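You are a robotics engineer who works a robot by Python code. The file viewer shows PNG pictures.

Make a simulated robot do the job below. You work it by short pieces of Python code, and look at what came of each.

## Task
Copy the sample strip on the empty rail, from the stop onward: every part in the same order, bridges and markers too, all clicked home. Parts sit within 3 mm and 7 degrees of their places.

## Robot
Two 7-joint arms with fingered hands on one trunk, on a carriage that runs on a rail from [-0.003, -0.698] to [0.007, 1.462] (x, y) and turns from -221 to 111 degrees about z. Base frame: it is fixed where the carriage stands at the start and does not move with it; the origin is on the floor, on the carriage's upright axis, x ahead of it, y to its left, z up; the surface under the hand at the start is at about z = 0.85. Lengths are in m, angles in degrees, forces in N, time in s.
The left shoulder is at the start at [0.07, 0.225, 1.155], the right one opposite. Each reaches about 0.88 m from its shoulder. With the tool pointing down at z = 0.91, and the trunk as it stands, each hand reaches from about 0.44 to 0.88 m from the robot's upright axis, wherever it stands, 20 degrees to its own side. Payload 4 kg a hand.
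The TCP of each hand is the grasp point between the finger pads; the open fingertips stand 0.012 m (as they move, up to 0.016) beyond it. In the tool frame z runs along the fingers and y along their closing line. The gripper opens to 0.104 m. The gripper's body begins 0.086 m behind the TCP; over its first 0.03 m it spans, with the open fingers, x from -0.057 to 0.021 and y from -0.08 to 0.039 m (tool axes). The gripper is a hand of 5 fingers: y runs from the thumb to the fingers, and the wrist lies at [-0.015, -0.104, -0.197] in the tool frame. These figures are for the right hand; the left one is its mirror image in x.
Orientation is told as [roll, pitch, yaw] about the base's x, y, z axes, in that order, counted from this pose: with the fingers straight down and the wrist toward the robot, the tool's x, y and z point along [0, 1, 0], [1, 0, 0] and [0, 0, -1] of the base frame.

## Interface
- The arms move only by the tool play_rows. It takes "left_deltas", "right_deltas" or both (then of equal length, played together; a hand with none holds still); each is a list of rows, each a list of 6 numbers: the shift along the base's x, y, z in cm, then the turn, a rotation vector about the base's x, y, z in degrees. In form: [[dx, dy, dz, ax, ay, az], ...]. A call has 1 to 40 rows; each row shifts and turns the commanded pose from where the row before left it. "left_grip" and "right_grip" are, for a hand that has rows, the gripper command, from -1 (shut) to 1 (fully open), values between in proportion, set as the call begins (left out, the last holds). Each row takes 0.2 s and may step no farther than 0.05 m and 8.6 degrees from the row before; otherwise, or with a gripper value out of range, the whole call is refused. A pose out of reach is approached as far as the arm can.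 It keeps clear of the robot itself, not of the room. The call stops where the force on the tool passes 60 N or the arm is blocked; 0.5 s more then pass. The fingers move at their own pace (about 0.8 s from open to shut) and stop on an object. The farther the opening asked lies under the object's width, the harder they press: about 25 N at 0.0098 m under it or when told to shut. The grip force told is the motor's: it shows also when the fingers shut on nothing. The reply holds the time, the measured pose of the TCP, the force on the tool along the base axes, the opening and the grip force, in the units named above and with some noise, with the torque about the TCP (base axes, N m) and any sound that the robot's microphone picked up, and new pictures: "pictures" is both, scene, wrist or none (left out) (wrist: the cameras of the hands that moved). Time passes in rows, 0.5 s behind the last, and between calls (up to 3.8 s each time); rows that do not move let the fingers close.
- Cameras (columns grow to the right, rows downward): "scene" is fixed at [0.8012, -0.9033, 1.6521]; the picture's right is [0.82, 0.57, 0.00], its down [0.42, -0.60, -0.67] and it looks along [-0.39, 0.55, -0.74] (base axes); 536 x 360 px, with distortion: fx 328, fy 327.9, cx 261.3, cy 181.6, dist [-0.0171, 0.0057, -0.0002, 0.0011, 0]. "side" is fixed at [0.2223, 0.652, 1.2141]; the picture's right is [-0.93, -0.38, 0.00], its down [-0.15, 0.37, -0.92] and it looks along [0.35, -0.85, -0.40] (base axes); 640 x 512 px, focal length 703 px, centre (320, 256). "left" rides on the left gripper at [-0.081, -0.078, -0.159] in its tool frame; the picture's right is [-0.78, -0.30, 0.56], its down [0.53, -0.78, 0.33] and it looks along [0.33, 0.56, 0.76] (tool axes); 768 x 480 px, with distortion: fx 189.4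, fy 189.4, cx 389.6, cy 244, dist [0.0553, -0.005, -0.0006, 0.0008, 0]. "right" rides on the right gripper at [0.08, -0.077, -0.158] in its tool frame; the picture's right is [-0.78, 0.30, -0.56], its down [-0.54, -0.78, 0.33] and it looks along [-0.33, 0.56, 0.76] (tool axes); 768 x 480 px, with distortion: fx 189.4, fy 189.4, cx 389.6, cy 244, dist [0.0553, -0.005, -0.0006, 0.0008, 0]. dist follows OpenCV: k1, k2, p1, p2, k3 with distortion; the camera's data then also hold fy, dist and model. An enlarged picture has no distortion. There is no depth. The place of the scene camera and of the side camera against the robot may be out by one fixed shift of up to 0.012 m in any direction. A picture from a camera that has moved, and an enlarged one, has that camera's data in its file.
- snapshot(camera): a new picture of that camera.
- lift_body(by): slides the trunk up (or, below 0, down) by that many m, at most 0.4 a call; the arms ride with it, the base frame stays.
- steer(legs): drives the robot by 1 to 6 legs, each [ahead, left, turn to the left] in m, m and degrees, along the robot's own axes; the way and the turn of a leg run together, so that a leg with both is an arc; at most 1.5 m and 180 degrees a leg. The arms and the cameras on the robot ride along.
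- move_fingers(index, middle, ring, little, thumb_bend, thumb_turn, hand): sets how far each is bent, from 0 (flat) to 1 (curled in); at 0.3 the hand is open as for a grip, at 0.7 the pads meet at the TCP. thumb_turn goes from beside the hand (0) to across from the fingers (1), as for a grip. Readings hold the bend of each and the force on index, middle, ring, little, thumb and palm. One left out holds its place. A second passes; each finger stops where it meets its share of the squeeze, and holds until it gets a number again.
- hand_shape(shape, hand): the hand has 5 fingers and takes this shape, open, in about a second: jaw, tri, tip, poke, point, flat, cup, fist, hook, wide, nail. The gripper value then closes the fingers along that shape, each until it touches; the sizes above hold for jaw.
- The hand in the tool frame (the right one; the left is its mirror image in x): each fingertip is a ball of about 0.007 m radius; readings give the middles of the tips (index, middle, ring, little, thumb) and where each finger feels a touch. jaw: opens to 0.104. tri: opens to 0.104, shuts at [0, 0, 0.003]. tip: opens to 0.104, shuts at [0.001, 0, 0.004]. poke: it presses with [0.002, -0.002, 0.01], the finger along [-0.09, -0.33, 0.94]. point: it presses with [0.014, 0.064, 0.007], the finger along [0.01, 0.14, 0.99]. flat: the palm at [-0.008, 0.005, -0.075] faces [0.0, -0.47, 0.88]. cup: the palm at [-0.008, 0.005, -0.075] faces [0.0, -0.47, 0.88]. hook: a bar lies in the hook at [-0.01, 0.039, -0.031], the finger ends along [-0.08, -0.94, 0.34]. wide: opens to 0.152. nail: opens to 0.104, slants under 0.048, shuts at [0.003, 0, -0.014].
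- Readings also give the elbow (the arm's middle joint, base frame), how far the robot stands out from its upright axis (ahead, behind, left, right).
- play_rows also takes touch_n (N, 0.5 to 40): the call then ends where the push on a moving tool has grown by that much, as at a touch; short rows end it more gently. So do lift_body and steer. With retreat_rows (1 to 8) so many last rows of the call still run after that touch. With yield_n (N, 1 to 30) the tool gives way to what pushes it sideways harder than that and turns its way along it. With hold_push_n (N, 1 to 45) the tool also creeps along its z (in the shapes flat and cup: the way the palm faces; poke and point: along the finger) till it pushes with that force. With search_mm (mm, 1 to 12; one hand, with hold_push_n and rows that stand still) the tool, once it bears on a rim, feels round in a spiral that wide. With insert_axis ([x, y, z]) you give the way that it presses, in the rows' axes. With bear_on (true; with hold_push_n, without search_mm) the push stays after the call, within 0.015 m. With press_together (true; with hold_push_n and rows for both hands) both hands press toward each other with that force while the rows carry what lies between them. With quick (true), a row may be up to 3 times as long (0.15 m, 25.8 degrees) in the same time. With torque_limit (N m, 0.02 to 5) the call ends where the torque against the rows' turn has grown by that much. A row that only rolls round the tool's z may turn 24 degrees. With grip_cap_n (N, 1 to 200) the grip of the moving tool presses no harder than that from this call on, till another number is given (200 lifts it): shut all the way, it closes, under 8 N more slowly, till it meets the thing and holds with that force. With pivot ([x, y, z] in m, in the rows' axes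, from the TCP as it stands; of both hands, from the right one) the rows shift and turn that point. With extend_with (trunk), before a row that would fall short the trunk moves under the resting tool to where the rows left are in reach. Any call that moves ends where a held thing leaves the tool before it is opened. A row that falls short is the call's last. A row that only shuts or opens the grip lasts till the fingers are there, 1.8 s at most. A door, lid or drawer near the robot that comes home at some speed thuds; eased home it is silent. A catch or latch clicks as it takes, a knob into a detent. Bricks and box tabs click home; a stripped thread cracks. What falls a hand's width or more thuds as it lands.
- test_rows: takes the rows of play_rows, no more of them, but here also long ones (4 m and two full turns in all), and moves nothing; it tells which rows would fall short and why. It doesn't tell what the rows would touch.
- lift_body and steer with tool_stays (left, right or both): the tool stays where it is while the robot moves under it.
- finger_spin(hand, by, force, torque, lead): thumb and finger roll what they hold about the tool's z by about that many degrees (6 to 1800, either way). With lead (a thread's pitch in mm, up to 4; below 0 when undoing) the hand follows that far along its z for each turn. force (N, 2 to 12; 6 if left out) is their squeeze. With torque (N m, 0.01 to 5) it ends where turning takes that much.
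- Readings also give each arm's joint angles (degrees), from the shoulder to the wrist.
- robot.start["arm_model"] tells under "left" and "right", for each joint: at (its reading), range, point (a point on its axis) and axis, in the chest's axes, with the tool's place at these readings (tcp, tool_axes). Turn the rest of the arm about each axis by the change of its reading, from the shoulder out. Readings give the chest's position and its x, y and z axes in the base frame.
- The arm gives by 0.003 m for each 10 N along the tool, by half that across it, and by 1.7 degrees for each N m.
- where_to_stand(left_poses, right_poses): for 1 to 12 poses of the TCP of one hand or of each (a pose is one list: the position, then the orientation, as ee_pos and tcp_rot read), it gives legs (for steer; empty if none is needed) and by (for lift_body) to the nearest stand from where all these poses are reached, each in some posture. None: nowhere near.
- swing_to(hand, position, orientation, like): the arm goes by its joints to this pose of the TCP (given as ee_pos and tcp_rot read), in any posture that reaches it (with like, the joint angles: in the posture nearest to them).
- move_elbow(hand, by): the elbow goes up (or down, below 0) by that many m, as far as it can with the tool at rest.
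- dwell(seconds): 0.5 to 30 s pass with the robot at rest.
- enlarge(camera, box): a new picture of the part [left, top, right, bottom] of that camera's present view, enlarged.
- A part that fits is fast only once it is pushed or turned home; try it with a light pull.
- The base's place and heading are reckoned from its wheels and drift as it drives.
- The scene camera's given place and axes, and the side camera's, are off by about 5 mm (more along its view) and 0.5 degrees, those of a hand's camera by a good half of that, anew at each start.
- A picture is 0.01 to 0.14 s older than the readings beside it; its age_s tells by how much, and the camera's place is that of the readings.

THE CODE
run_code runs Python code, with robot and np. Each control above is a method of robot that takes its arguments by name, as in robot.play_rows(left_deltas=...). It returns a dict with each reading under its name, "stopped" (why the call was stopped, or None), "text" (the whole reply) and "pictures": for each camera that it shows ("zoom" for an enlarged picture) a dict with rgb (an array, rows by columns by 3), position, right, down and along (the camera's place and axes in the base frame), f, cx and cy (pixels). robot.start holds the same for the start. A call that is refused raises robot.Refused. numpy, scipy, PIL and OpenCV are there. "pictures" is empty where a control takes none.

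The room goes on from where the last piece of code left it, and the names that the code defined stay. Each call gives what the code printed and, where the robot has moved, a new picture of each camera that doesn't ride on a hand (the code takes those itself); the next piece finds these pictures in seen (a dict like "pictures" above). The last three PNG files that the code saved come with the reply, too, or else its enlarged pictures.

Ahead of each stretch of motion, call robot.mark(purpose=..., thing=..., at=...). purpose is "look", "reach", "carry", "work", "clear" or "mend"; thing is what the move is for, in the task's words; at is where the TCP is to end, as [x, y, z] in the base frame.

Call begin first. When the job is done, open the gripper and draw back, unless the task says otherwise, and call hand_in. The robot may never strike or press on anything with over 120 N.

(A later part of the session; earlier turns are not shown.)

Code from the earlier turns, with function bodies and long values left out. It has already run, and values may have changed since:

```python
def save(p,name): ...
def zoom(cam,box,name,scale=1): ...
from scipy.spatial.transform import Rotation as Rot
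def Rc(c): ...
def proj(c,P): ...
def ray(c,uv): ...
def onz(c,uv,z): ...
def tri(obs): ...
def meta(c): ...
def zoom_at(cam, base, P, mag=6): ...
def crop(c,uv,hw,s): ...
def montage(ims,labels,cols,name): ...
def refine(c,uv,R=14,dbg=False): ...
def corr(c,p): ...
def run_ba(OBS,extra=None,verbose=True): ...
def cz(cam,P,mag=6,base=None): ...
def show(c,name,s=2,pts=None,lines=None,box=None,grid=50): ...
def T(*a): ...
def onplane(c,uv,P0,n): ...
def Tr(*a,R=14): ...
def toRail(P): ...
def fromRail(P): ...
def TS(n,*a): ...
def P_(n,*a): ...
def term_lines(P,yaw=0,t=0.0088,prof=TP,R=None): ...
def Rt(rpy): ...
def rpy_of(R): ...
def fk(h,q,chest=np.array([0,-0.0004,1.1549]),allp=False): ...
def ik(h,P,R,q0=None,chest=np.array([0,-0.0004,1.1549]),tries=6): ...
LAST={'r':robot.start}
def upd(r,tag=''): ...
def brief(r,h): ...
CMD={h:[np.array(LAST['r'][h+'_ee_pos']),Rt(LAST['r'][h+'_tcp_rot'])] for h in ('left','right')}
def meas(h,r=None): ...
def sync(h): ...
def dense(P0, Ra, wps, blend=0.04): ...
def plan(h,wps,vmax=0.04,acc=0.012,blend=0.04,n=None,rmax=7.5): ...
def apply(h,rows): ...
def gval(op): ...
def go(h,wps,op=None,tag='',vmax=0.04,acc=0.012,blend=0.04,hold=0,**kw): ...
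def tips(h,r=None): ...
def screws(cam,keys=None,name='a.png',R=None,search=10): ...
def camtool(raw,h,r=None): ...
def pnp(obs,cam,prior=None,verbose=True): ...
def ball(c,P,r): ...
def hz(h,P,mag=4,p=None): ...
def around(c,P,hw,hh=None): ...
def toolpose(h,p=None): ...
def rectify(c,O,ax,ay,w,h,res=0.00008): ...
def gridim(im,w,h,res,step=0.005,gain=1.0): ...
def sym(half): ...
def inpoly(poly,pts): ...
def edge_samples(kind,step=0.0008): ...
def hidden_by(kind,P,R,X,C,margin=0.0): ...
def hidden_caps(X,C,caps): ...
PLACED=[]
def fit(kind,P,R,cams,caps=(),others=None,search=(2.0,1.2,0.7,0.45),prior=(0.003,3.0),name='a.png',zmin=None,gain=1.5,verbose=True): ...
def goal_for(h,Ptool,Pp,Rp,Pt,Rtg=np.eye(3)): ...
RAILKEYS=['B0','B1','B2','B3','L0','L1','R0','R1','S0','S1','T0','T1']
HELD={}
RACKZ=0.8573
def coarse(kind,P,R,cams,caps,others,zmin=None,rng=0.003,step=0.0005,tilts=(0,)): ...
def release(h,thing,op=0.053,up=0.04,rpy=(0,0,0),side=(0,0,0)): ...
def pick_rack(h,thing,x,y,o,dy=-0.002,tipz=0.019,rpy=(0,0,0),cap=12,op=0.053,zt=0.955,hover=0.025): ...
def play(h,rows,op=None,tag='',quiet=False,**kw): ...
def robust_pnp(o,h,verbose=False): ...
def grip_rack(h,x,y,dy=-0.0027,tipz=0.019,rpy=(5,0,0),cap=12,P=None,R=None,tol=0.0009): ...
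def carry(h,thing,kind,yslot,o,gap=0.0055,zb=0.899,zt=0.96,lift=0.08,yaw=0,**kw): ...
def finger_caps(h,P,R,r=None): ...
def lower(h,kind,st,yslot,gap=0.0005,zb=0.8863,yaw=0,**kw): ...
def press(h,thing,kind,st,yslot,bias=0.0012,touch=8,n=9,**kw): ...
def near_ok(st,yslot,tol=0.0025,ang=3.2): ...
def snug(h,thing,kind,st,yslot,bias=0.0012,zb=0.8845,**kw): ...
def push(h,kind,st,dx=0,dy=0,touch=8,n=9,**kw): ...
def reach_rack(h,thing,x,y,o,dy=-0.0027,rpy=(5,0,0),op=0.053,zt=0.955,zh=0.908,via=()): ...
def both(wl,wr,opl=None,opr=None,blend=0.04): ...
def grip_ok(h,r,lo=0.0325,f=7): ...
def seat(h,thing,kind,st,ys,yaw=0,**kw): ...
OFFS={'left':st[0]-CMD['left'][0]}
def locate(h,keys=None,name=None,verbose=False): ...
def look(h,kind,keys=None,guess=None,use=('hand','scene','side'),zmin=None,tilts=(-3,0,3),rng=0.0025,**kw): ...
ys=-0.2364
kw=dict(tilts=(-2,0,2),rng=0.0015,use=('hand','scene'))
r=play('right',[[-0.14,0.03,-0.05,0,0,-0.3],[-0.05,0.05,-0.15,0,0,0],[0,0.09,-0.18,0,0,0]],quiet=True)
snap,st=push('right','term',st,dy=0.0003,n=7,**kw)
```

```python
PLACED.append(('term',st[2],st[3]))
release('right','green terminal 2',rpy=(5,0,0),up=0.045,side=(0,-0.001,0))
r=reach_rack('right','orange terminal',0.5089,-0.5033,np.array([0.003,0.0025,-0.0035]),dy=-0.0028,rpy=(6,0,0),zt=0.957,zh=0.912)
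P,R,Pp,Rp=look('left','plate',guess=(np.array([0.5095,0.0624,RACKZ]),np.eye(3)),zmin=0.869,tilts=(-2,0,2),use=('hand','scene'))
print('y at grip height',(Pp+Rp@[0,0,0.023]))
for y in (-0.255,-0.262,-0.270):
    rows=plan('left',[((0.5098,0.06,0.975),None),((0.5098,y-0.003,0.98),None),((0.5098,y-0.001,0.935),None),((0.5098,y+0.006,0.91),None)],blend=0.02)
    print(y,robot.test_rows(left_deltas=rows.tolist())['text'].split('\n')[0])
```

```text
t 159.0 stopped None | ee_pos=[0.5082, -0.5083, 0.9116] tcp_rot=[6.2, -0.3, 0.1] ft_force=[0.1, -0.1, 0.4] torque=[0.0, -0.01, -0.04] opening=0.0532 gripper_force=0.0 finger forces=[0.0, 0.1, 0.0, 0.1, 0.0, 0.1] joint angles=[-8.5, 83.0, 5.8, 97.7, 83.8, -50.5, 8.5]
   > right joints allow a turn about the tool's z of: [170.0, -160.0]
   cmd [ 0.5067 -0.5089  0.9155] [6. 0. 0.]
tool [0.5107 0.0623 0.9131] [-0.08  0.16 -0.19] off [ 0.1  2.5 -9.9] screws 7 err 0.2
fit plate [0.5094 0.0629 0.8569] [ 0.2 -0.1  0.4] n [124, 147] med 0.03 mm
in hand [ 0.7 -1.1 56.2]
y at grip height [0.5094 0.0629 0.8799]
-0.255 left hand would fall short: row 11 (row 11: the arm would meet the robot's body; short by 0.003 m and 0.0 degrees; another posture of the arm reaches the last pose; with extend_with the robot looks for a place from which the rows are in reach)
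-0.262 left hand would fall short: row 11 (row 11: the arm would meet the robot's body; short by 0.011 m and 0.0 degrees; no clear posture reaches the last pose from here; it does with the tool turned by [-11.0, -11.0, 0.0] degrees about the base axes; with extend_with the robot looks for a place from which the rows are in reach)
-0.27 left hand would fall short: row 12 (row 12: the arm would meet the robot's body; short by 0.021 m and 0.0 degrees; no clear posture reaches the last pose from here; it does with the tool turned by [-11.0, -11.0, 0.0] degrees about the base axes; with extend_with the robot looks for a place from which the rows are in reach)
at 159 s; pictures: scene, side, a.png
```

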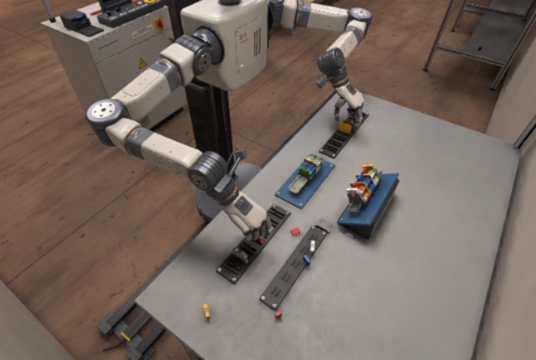

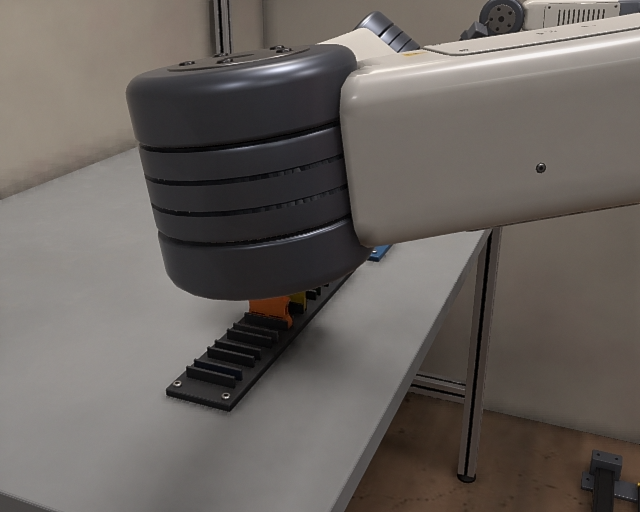

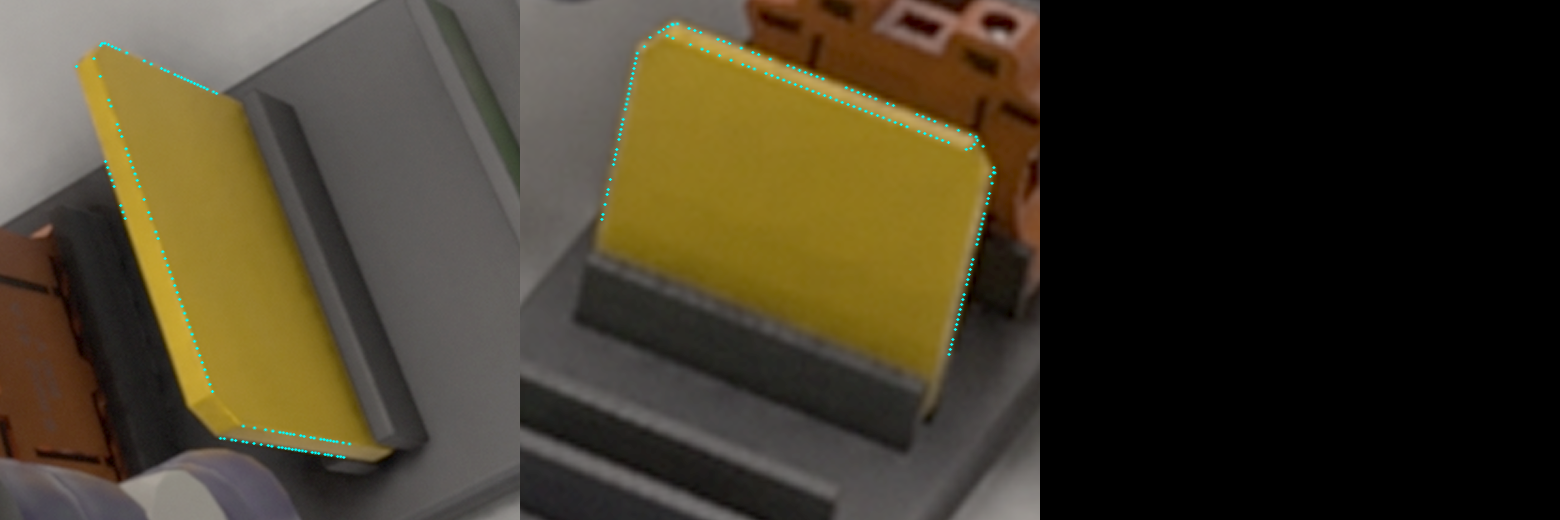

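```python
def test(h,wps,**k):
    rows=plan(h,wps,**k); return len(rows),robot.test_rows(**{h+'_deltas':rows.tolist()})['text'].split('\n')[0]
print(test('left',[((0.5098,0.06,0.975),(-5,0,0)),((0.5098,-0.257,0.985),None),((0.5098,-0.253,0.935),None),((0.5098,-0.245,0.915),None)],blend=0.02))
# left hand goes far up and left in the same test, right goes rail -> left rack
wr=[((0.507,-0.509,0.965),None),((0.507,-0.26,0.965),None),((0.507,-0.255,0.905),None),((0.507,-0.255,0.96),None),((0.507,0.093,0.96),None),((0.507,0.093,0.883),None)]
rr_=plan('right',wr,blend=0.015); rl=plan('left',[((0.55,0.12,1.15),None),((0.6,0.2,1.3),None)]); rl=np.r_[rl,np.zeros((len(rr_)-len(rl),6))]
print(len(rr_),robot.test_rows(left_deltas=rl.tolist(),right_deltas=rr_.tolist())['text'])
print(LAST['r']['right_elbow'])
```

```text
(14, 'every row is in reach')
24 every row is in reach
left fingertips at the last pose, as now bent (base frame): [[0.637, 0.2, 1.288], [0.597, 0.21, 1.339], [0.594, 0.226, 1.347], [0.593, 0.238, 1.354], [0.564, 0.201, 1.289]]
right fingertips at the last pose, as now bent (base frame): [[0.542, 0.094, 0.876], [0.505, 0.08, 0.925], [0.502, 0.063, 0.932], [0.501, 0.051, 0.937], [0.474, 0.094, 0.877]]
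[0.0874, -0.5634, 1.1198]
at 159 s; pictures: scene, side
```

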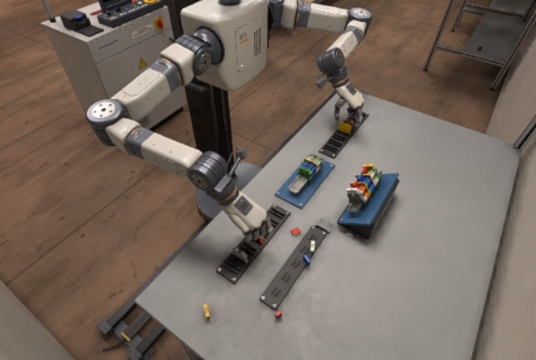

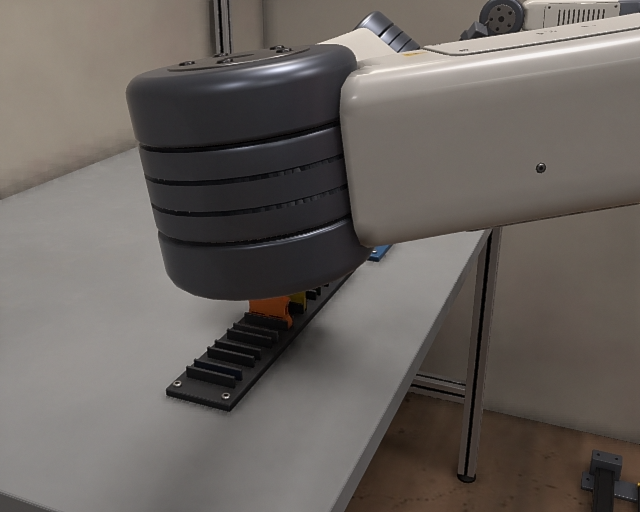

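```python
ys=-0.2423
robot.mark(purpose='reach',thing='yellow plate 2',at=[0.5102,0.0634,0.884])
r=grip_rack('left',0.5094,0.0629,dy=0.0001,tipz=0.023,rpy=(-5,0,0),cap=11,P=P,R=R,tol=0.0006)
if r and grip_ok('left',r,lo=0.039):
    st=carry('left','yellow plate 2','plate',ys,OFFS['left']+[0.0005,0,0.001],gap=0.0065,yaw=0,zb=0.897,zt=0.972,lift=0.088,tilts=(-6,-3,0,3,6))
```

```text
tool [0.5105 0.0629 0.8842] [-5.11  0.14 -0.23] off [ 0.4  2.  -9.7] screws 6 err 0.4
grip error mm [ 0.3 -0.5  0.2] [-5.1  0.1 -0.2]
t 161.3 stopped None | ee_pos=[0.5114, 0.0621, 0.8867] tcp_rot=[-4.9, 0.1, -0.2] ft_force=[-0.3, -0.1, -0.6] torque=[-0.03, -0.02, 0.0] opening=0.0423 gripper_force=11.0 finger forces=[8.1, 0.0, 0.0, 0.0, 8.1, 0.0] joint angles=[76.8, 36.1, -90.1, 119.0, 40.2, -80.4, 88.4]
   > left joints allow a turn about the tool's z of: [230.0, -100.0]
   cmd [0.5101 0.0608 0.8939] [-4.9 -0.1  0.2]
[[-0.0004, 0.0235, 0.0041], None, None, None, [0.0001, -0.0237, 0.0025]]
grip ok 0.0423 [8.1, 0.0, 0.0, 0.0, 8.1, 0.0] [[-0.0004, 0.0235, 0.0041], None, None, None, [0.0001, -0.0237, 0.0025]]
t 164.7 stopped None | ee_pos=[0.5105, -0.2507, 0.9237] tcp_rot=[-4.9, 0.1, -0.2] ft_force=[-0.6, -0.2, -0.3] torque=[-0.01, 0.0, 0.0] opening=0.0409 gripper_force=10.7 finger forces=[10.2, 0.1, 0.0, 0.1, 10.2, 0.1] joint angles=[84.7, -17.9, -91.0, 72.0, 47.9, -85.1, 93.4]
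   > left joints allow a turn about the tool's z of: [120.0, -10.0]
   cmd [ 0.5092 -0.2509  0.9326] [-5.1  0.1 -0.2]
tool [ 0.5111 -0.2486  0.9213] [-5.04 -0.01 -0.15] off [  1.9   2.3 -11.4] screws 9 err 0.2
fit plate [ 0.5102 -0.2492  0.8947] [ 0.1  0.2 -0.6] n [97, 177, 86] med 0.03 mm
in hand [ 1.7 -0.9 26.5]
at 165 s; pictures: scene, side, a.png
```

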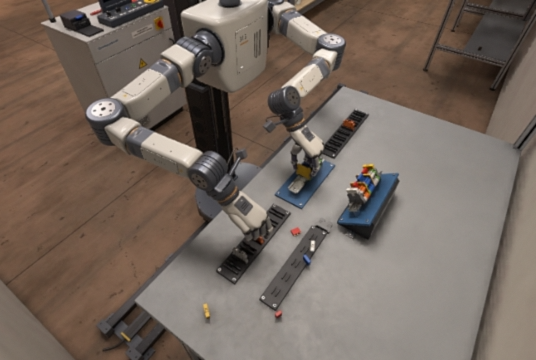

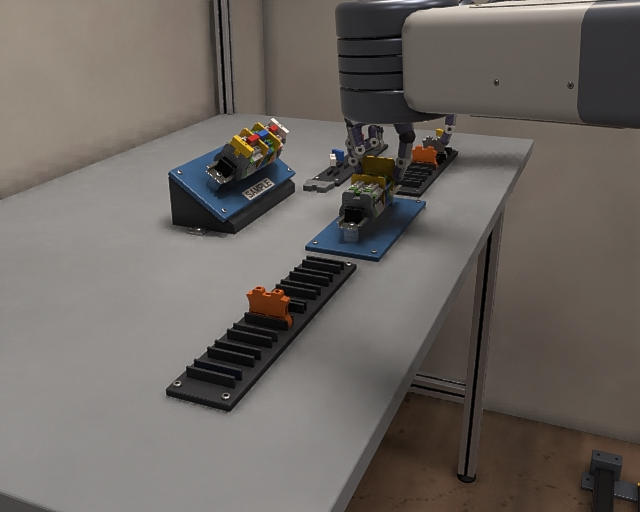

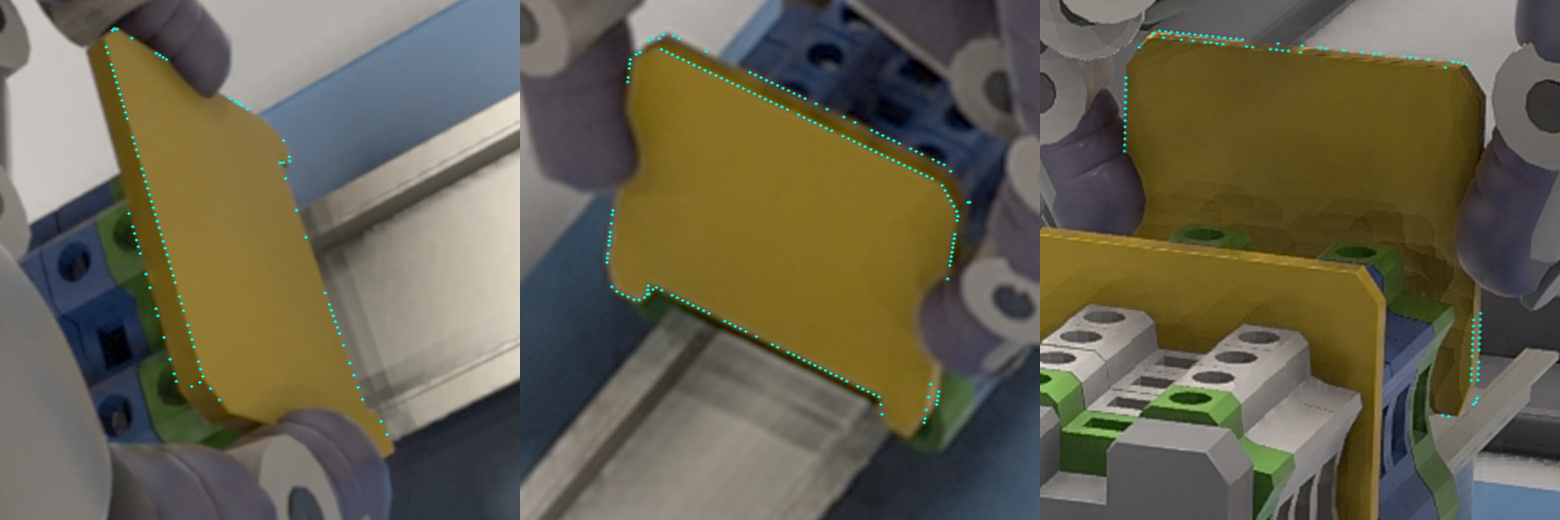

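```python
kw=dict(tilts=(-2,0,2),rng=0.0015)
st=lower('left','plate',st,ys,gap=0.0013,zb=0.885,yaw=0,**kw)
if near_ok(st,ys,0.0035):
    st=snug('left','yellow plate 2','plate',st,ys,bias=0.0005,zb=0.883,**kw)
    if abs(st[2][1]-ys)<0.0008 and near_ok(st,ys): snap,st=push('left','plate',st,n=7,dy=(ys-st[2][1])*0.8,**kw)
```

```text
F [-0.1, -0.4, -0.6] None
tool [ 0.5093 -0.2427  0.9127] [-5.13 -0.08  0.29] off [  1.3   2.5 -10.2] screws 9 err 0.2
fit plate [ 0.508  -0.244   0.8866] [-0.3  0.1 -0.1] n [97, 95, 95] med 0.05 mm
in hand [ 1.  -1.4 26.2]
F [-0.2, -1.1, 0.6] None False
tool [ 0.5099 -0.2404  0.909 ] [-5.13 -0.05  0.29] off [  0.7   2.5 -10.3] screws 9 err 0.1
fit plate [ 0.5088 -0.2421  0.8828] [0.1 0.2 0. ] n [104, 130, 95] med 0.08 mm
in hand [ 0.7 -1.1 26.2]
t 168.3 stopped None | ee_pos=[0.5092, -0.2432, 0.9043] tcp_rot=[-5.2, -0.2, 0.3] ft_force=[-0.2, -0.5, 8.2] torque=[-0.04, 0.0, -0.01] opening=0.0409 gripper_force=11.2 finger forces=[10.6, 0.0, 0.0, 0.1, 11.6, 0.0] joint angles=[82.8, -16.5, -92.3, 73.6, 46.1, -84.5, 95.0]
   > left joints allow a turn about the tool's z of: [130.0, -10.0]
   > heard: snap
   cmd [ 0.5091 -0.2431  0.9085] [-5.2 -0.   0.4]
tool [ 0.5101 -0.2404  0.9032] [-5.22 -0.16  0.27] off [ 1.   2.7 -5.4] screws 9 err 0.2
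fit plate [ 0.5082 -0.2406  0.8789] [-0.  -0.1  0.2] n [18, 144, 38] med 0.06 mm
in hand [ 2.1 -2.  24.1]
SNAP
at 168 s; pictures: scene, side, a.png
```

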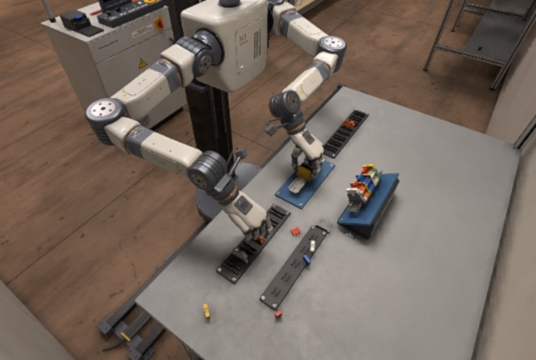

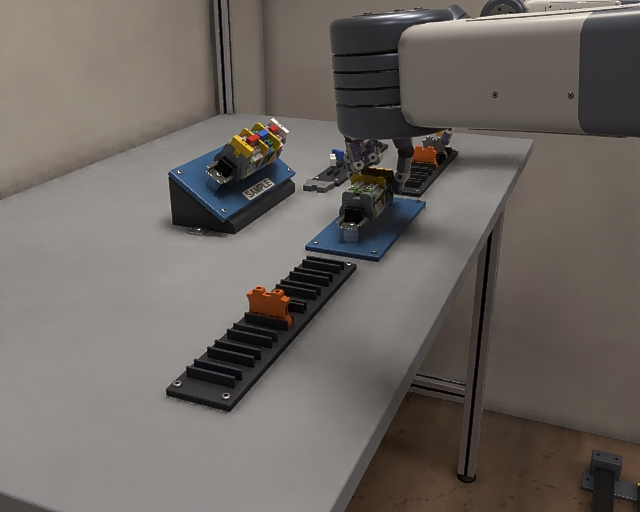

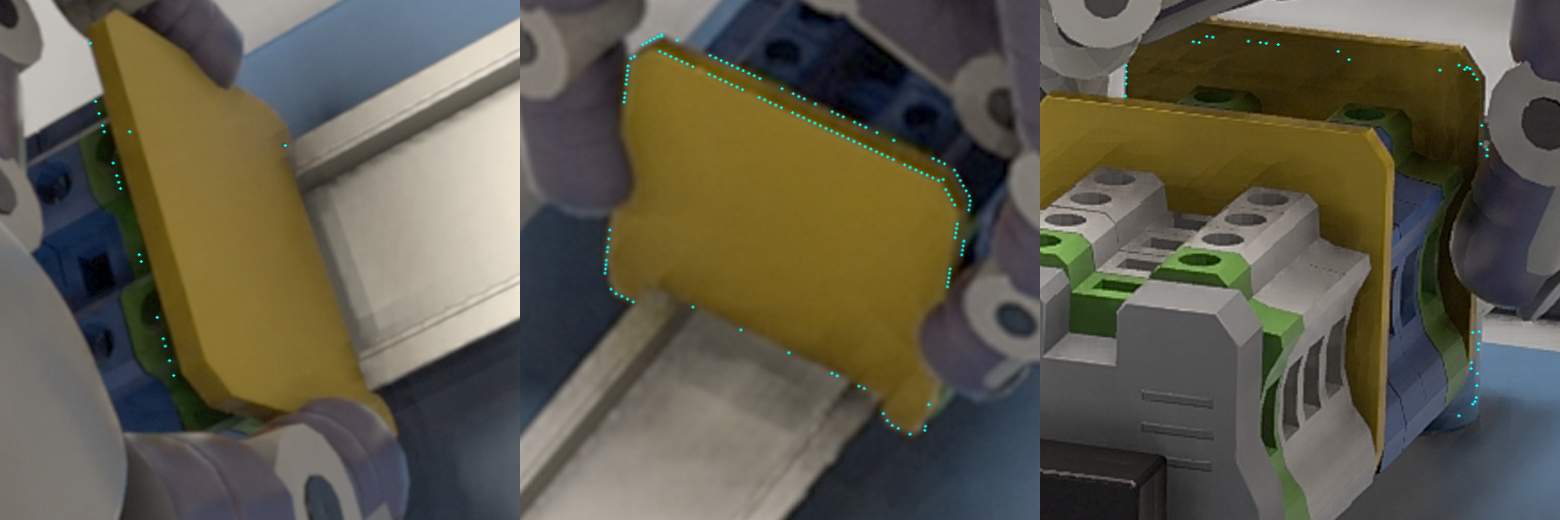

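```python
st=look('left','plate',RAILKEYS,guess=(np.array([0.5091,ys,0.881]),np.eye(3)),tilts=(0,),rng=0.001)
PLACED.append(('plate',st[2],st[3]))
robot.mark(purpose='clear',thing='yellow plate 2',at=[0.60,0.20,1.30])
rows=np.r_[[[0,0,0.3,0,0,0],[0,0,0.2,0,0,0]]]; Pk=CMD['left'][0].copy()
save_=[CMD['left'][0].copy(),CMD['left'][1].copy()]; apply('left',rows)
rows=np.r_[rows,plan('left',[(Pk+[0,0,0.09],None),((0.55,0.05,1.17),(0,0,0)),((0.60,0.20,1.31),None)])]; CMD['left']=save_
t=robot.test_rows(left_deltas=rows.tolist())['text']; print(t.split('\n')[0])
if 'every row' in t and abs(st[2][2]-0.881)<0.0006: r=play('left',rows,op=0.058)
```

```text
tool [ 0.5101 -0.2404  0.9032] [-5.22 -0.16  0.27] off [ 1.   2.7 -5.4] screws 9 err 0.2
fit plate [ 0.5092 -0.2422  0.881 ] [ 0.2 -0.1  0.1] n [146, 143, 86] med 0.05 mm
in hand [ 0.2 -1.  22.3]
every row is in reach
t 173.0 stopped None | ee_pos=[0.6003, 0.2, 1.3009] tcp_rot=[0.0, 0.2, 0.0] ft_force=[-0.8, -0.2, -0.7] torque=[-0.03, 0.01, 0.02] opening=0.0591 gripper_force=0.1 finger forces=[0.1, 0.0, 0.0, 0.0, 0.0, 0.0] joint angles=[118.6, 34.0, -72.6, 75.2, 80.0, -100.5, 39.2]
   > left joints allow a turn about the tool's z of: [90.0, -90.0]
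   cmd [0.6  0.2  1.31] [-0.  0. -0.]
at 173 s; pictures: scene, side, a.png
```

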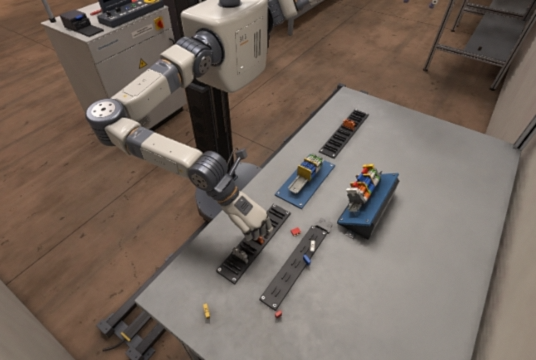

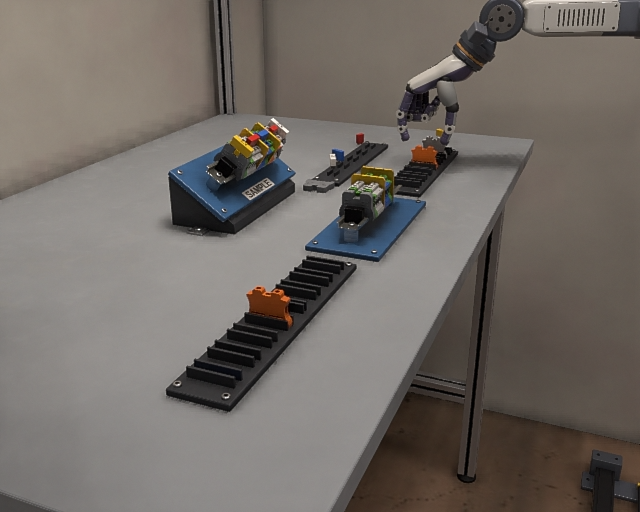

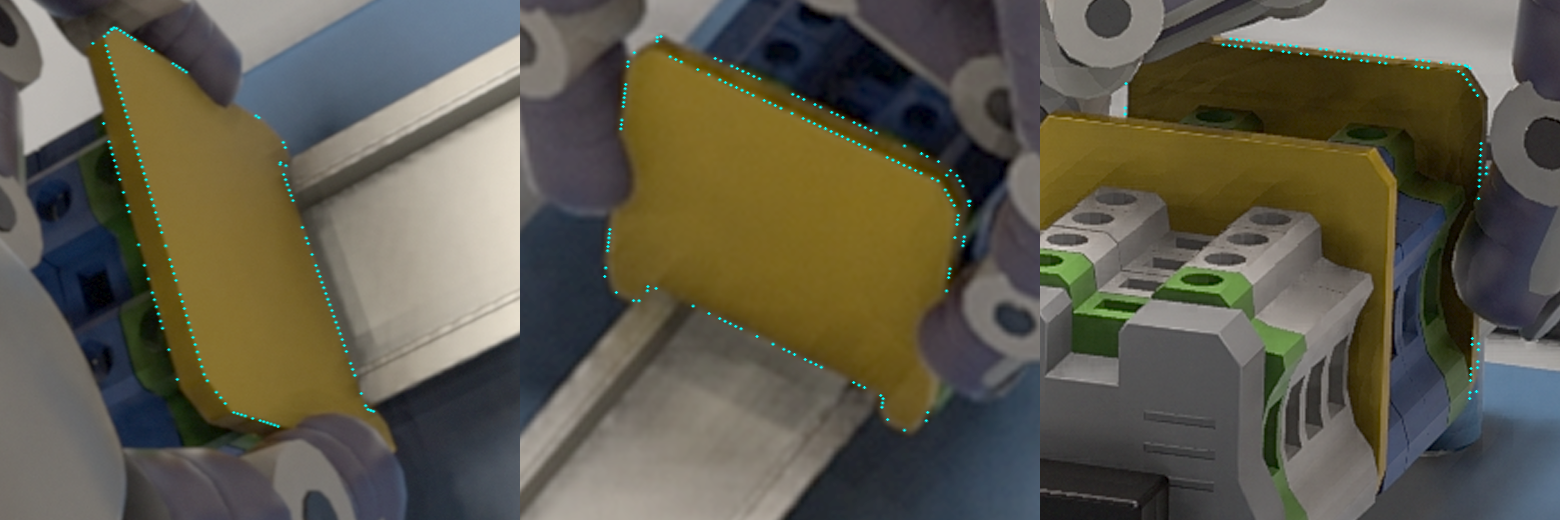

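```python
ys=-0.2483
P,R,Pp,Rp=look('right','term',guess=(np.array([0.5089,-0.5033,RACKZ]),np.eye(3)),zmin=0.869,tilts=(0,),rng=0.001,name='b.png')
yy=(Pp+Rp@[0,0,0.025])[1]; print(yy)
robot.mark(purpose='reach',thing='orange terminal 1',at=[0.5097,-0.5065,0.880])
r=grip_rack('right',0.5089,yy,dy=-0.0028,rpy=(6,0,0),cap=11,P=P,R=R,tol=0.0007)
if r and grip_ok('right',r): st=carry('right','orange terminal 1','term',ys,np.array([0.0015,0.002,-0.0035]),yaw=0,zt=0.965)
```

```text
tool [ 0.5105 -0.5053  0.911 ] [ 6.18 -0.23  0.03] off [ 3.8  3.6 -4.5] screws 8 err 0.3
fit term [ 0.5088 -0.5031  0.8574] [ 0.4  0.2 -0.2] n [185, 38, 221] med 0.06 mm
in hand [-3.5 -1.9 53.6]
-0.5032481265386529
tool [ 0.5101 -0.5063  0.8796] [5.91 0.16 0.04] off [ 4.1  3.7 -5. ] screws 8 err 0.3
grip error mm [ 0.4  0.2 -0.5] [5.9 0.2 0. ]
t 175.9 stopped None | ee_pos=[0.5084, -0.5091, 0.881] tcp_rot=[5.9, 0.1, 0.0] ft_force=[0.1, -0.6, -0.1] torque=[-0.02, 0.01, -0.02] opening=0.0348 gripper_force=10.7 finger forces=[9.9, 0.0, 0.0, 0.1, 9.7, 0.1] joint angles=[-4.9, 79.9, 0.8, 96.6, 80.7, -49.8, 7.9]
   > right joints allow a turn about the tool's z of: [170.0, -160.0]
   cmd [ 0.5059 -0.51    0.8846] [ 5.8  0.2 -0. ]
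[[0.0002, 0.0207, 0.0037], None, None, None, [0.0002, -0.0209, 0.003]]
grip ok 0.0348 [9.9, 0.0, 0.0, 0.1, 9.7, 0.1] [[0.0002, 0.0207, 0.0037], None, None, None, [0.0002, -0.0209, 0.003]]
t 178.8 stopped None | ee_pos=[0.5109, -0.2569, 0.9206] tcp_rot=[5.9, 0.2, 0.0] ft_force=[0.3, 0.0, -0.7] torque=[-0.02, 0.02, 0.0] opening=0.0345 gripper_force=10.7 finger forces=[9.7, 0.0, 0.0, 0.0, 9.7, 0.0] joint angles=[-45.7, 124.4, 27.9, 124.0, 55.2, -38.7, 84.6]
   > right joints allow a turn about the tool's z of: [110.0, -20.0]
   cmd [ 0.5086 -0.2588  0.9248] [5.9 0.2 0. ]
tool [ 0.511  -0.2559  0.9191] [5.9  0.18 0.04] off [ 2.4  2.9 -5.6] screws 6 err 0.3
fit term [ 0.5102 -0.2529  0.8964] [0.2 0.4 0.9] n [130, 22, 189] med 0.06 mm
in hand [ 0.7 -0.7 22.9]
at 179 s; pictures: scene, side, b.png, a.png
```

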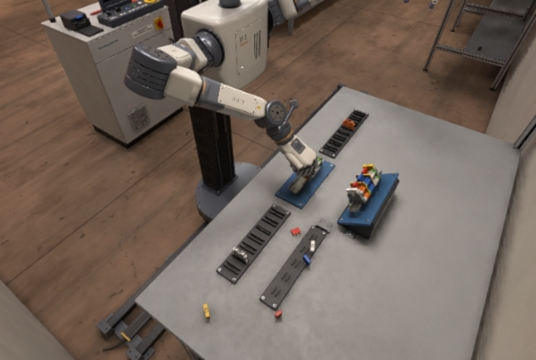

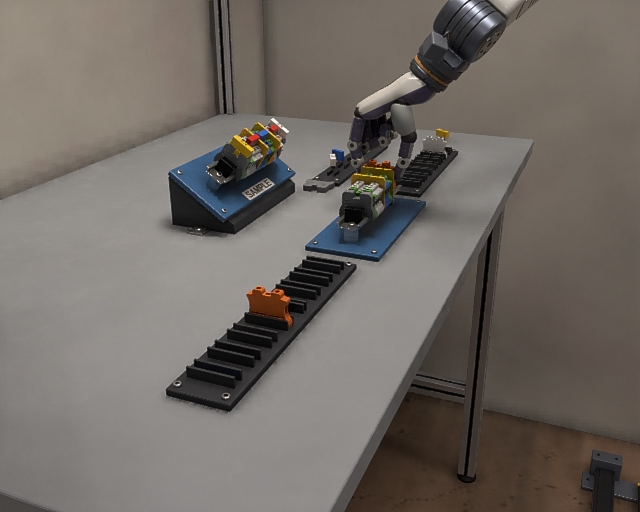

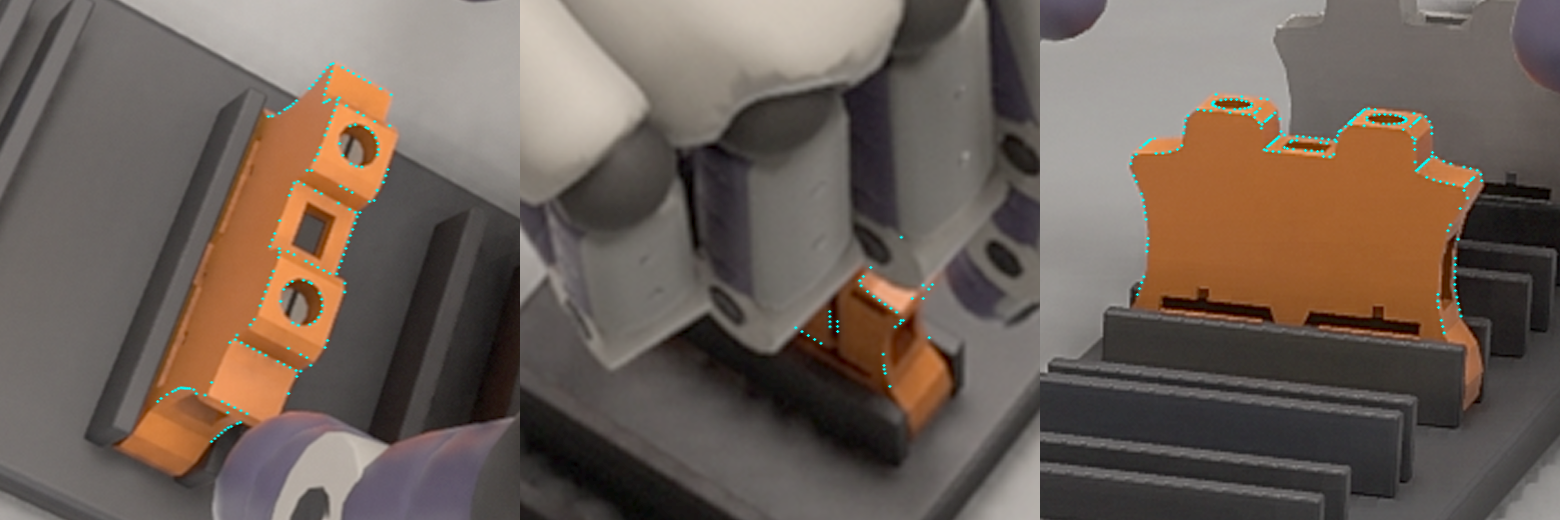

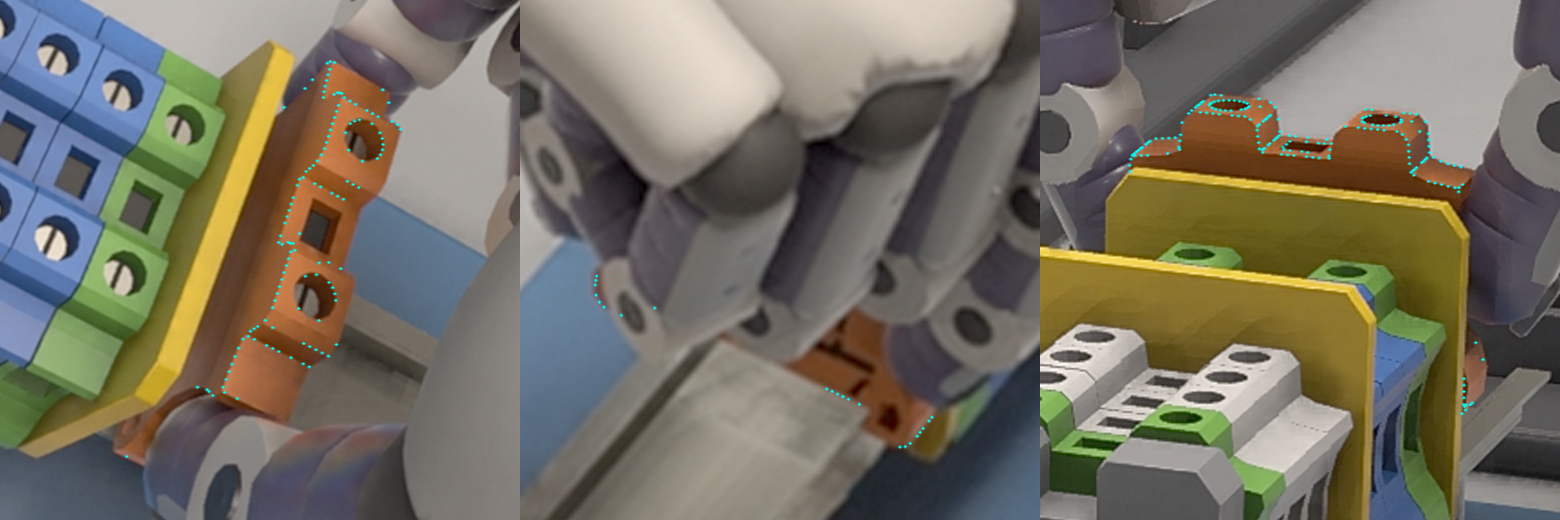

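```python
snap,st=seat('right','orange terminal 1','term',st,ys,yaw=0,use=('hand','scene'))
print(LAST['r']['right_touch'],LAST['r']['right_finger forces'])
```

```text
F [0.3, 0.4, 0.5] None
tool [ 0.5104 -0.2531  0.9097] [ 5.53 -0.15 -0.8 ] off [ 3.   1.8 -4. ] screws 6 err 0.2
fit term [ 0.5108 -0.2496  0.8864] [ 0.7 -0.1 -0.4] n [114, 12] med 0.04 mm
in hand [ 1.3  0.3 23.5]
[[0.0004, 0.0205, 0.0038], None, None, None, [0.0007, -0.0208, 0.0029]] [10.4, 0.0, 0.0, 0.0, 10.2, 0.0]
at 180 s; pictures: scene, side, a.png
```

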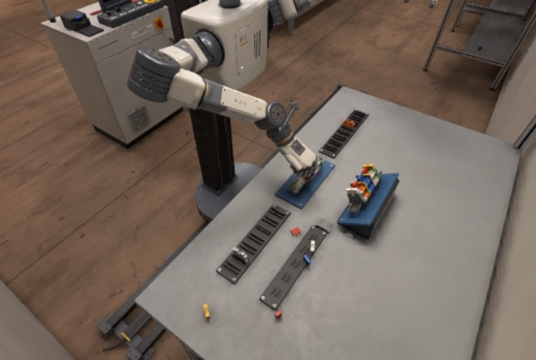

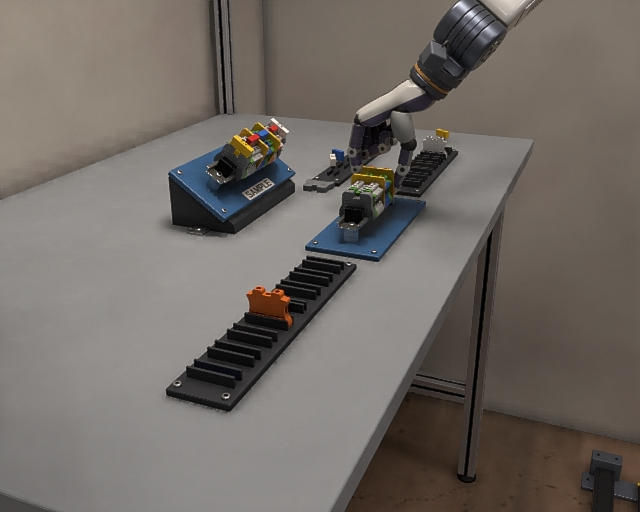

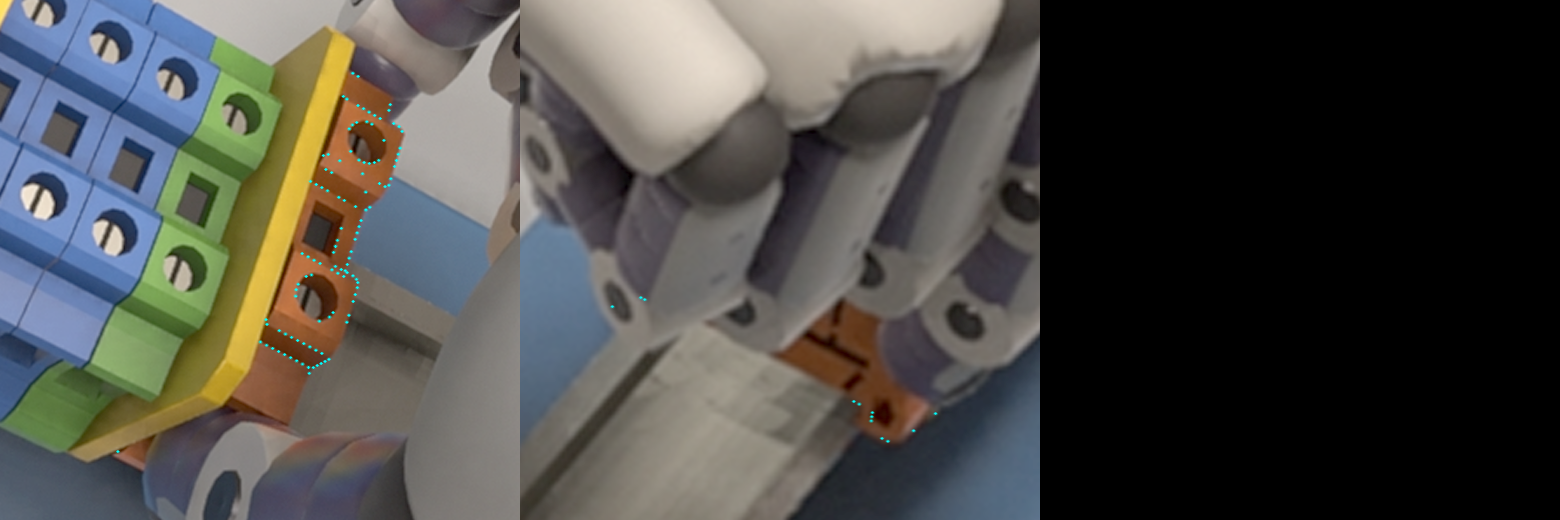

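```python
HELD['right']=(np.array([0.0007,-0.0007,0.0229]),Rt([5.9,0.18,0.04]).T@Rot.from_euler('xyz',[0.2,0.4,0.9],degrees=True).as_matrix())
kw=dict(tilts=(0,),rng=0.0005,prior=(0.0006,0.8))
st=look('right','term',RAILKEYS,name='b.png',**kw)
if near_ok(st,ys,0.003):
    st=snug('right','orange terminal 1','term',st,ys,bias=0.0006,zb=0.8832,**kw); print(LAST['r']['right_touch'],LAST['r']['right_finger forces'])
```

```text
tool [ 0.5104 -0.2531  0.9097] [ 5.53 -0.15 -0.8 ] off [ 3.   1.8 -4. ] screws 6 err 0.2
fit term [ 0.51   -0.2499  0.887 ] [ 0.1  0.6 -0.7] n [109, 16, 35] med 0.05 mm
in hand [ 1.  -0.5 22.8]
F [0.0, -1.4, 0.4] None False
tool [ 0.5088 -0.2511  0.9063] [ 5.52 -0.19 -0.7 ] off [ 2.4  1.7 -3.6] screws 6 err 0.2
fit term [ 0.5084 -0.2481  0.8841] [ 0.2  0.7 -0.6] n [71, 17, 14] med 0.04 mm
in hand [ 0.8 -0.5 22.3]
[[0.0, 0.0202, 0.0041], None, None, None, [-0.0003, -0.0206, 0.0026]] [10.7, 0.0, 0.1, 0.0, 10.4, 0.1]
at 181 s; pictures: scene, side, b.png, a.png
```

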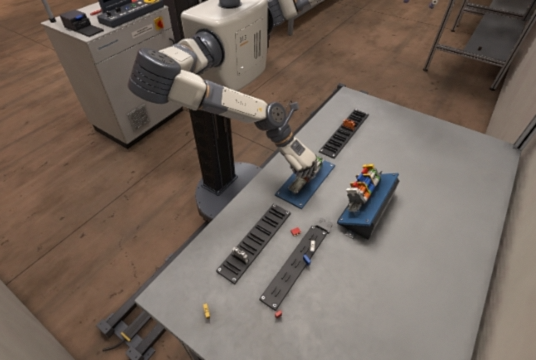

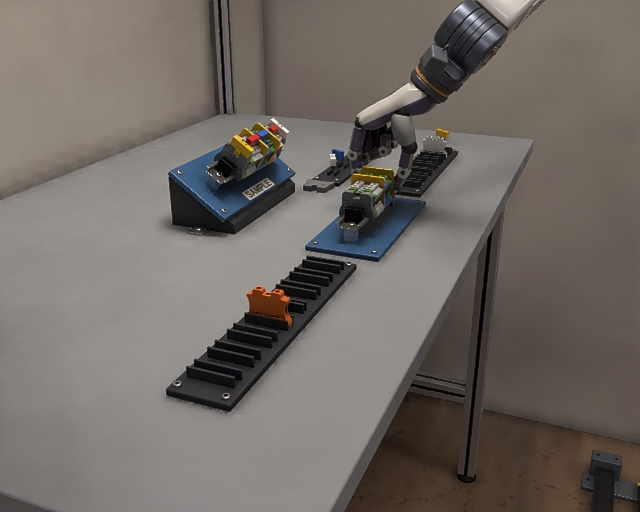

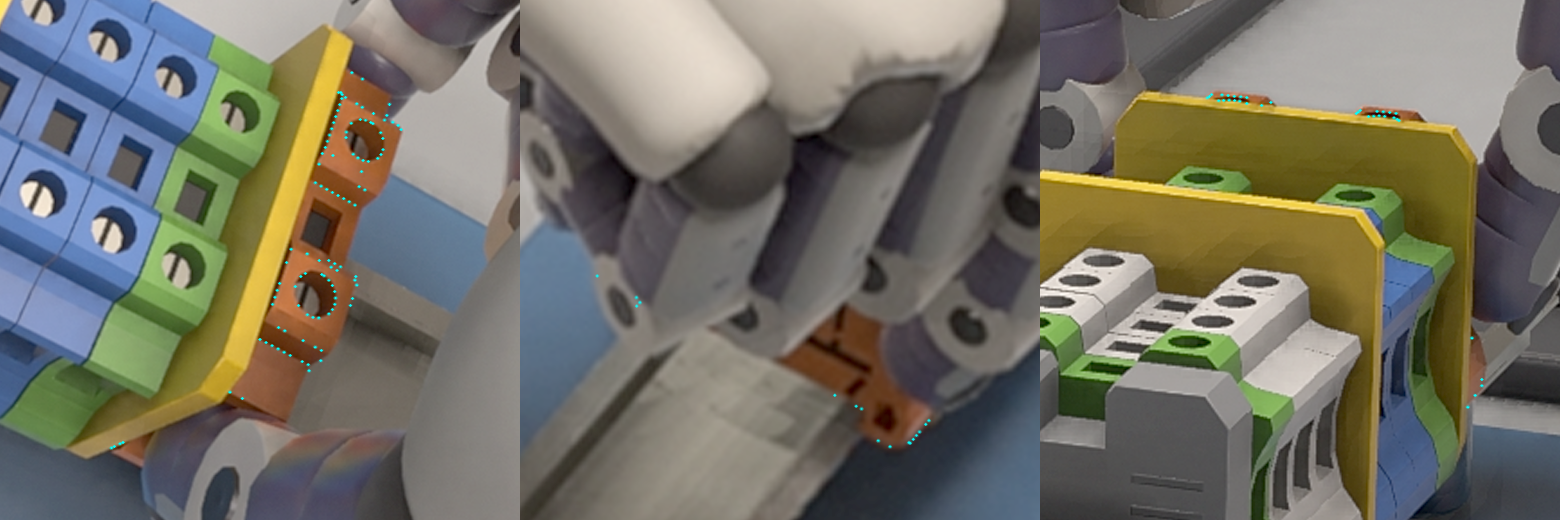

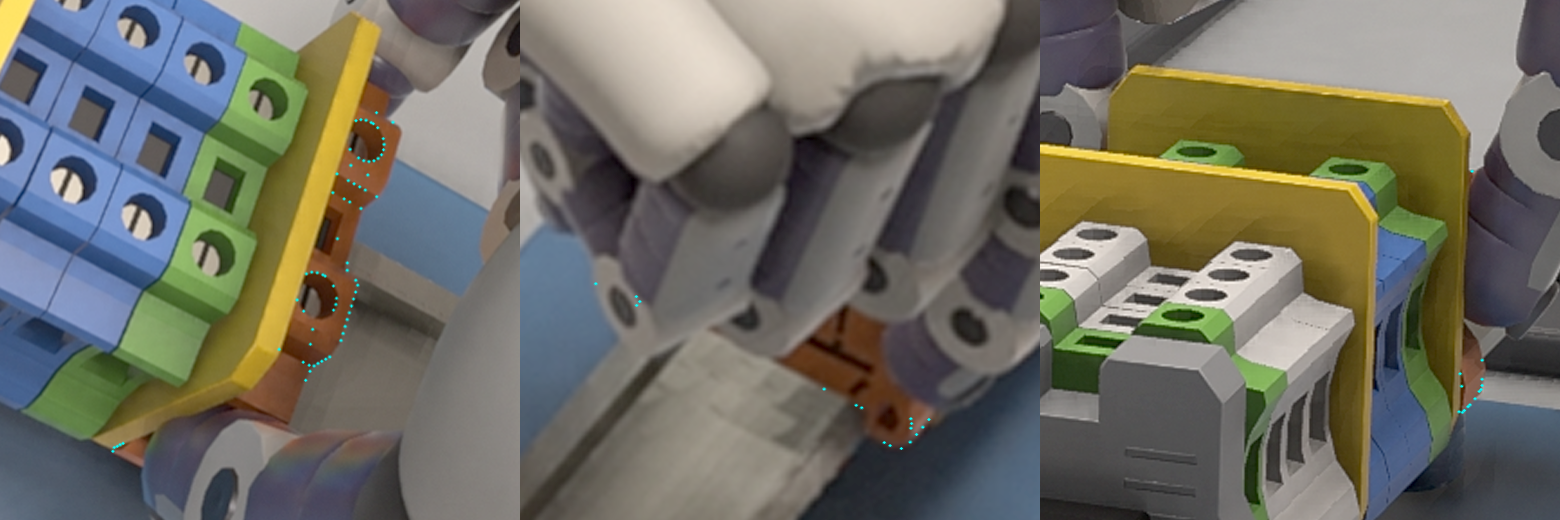

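```python
snap,st=push('right','term',st,dx=0.0005,n=8,tilts=(0,),rng=0.0015,guess=(np.array([0.5091,ys,0.881]),np.eye(3)))
c=CMD['right'][0]
print(test('right',[(c+[0,0,0.055],None),((0.507,0.093,0.963),None),((0.507,0.093,0.885),None)],blend=0.02))
```

```text
t 182.7 stopped stopped in row 7 (right hand): the force on the tool changed by as much as was asked; the commanded pose now lies on the row's line, as far along as the tool got | ee_pos=[0.509, -0.2526, 0.9038] tcp_rot=[5.4, -0.7, -0.8] ft_force=[0.3, -0.8, 3.3] torque=[-0.01, -0.03, 0.04] opening=0.0356 gripper_force=11.2 finger forces=[10.7, 0.1, 0.0, 0.0, 10.4, 0.0] joint angles=[-50.1, 124.6, 29.8, 124.6, 48.6, -40.5, 90.3]
   > right joints allow a turn about the tool's z of: [90.0, -150.0]
   > heard: snap
   > stopped in row 7 (right hand): the force on the tool changed by as much as was asked; the commanded pose now lies on the row's line, as far along as the tool got
   cmd [ 0.5069 -0.2528  0.9062] [ 5.7 -0.2 -0.8]
tool [ 0.5098 -0.2513  0.9027] [ 5.55 -0.63 -0.71] off [ 2.9  1.4 -3.5] screws 6 err 0.2
fit term [ 0.509  -0.2483  0.881 ] [ 0.   0.3 -0.3] n [75, 22, 15] med 0.05 mm
in hand [ 0.9 -1.1 21.9]
SNAP
(15, 'right hand would fall short: row 8, 9, 10, 11, 12, 13, 14 (row 8: joint 1, 2 at its end (1 is at the shoulder); short by 0.02 m and 0.0 degrees; another posture of the arm reaches the last pose; with extend_with the robot looks for a place from which the rows are in reach)')
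at 183 s; pictures: scene, side, a.png
```

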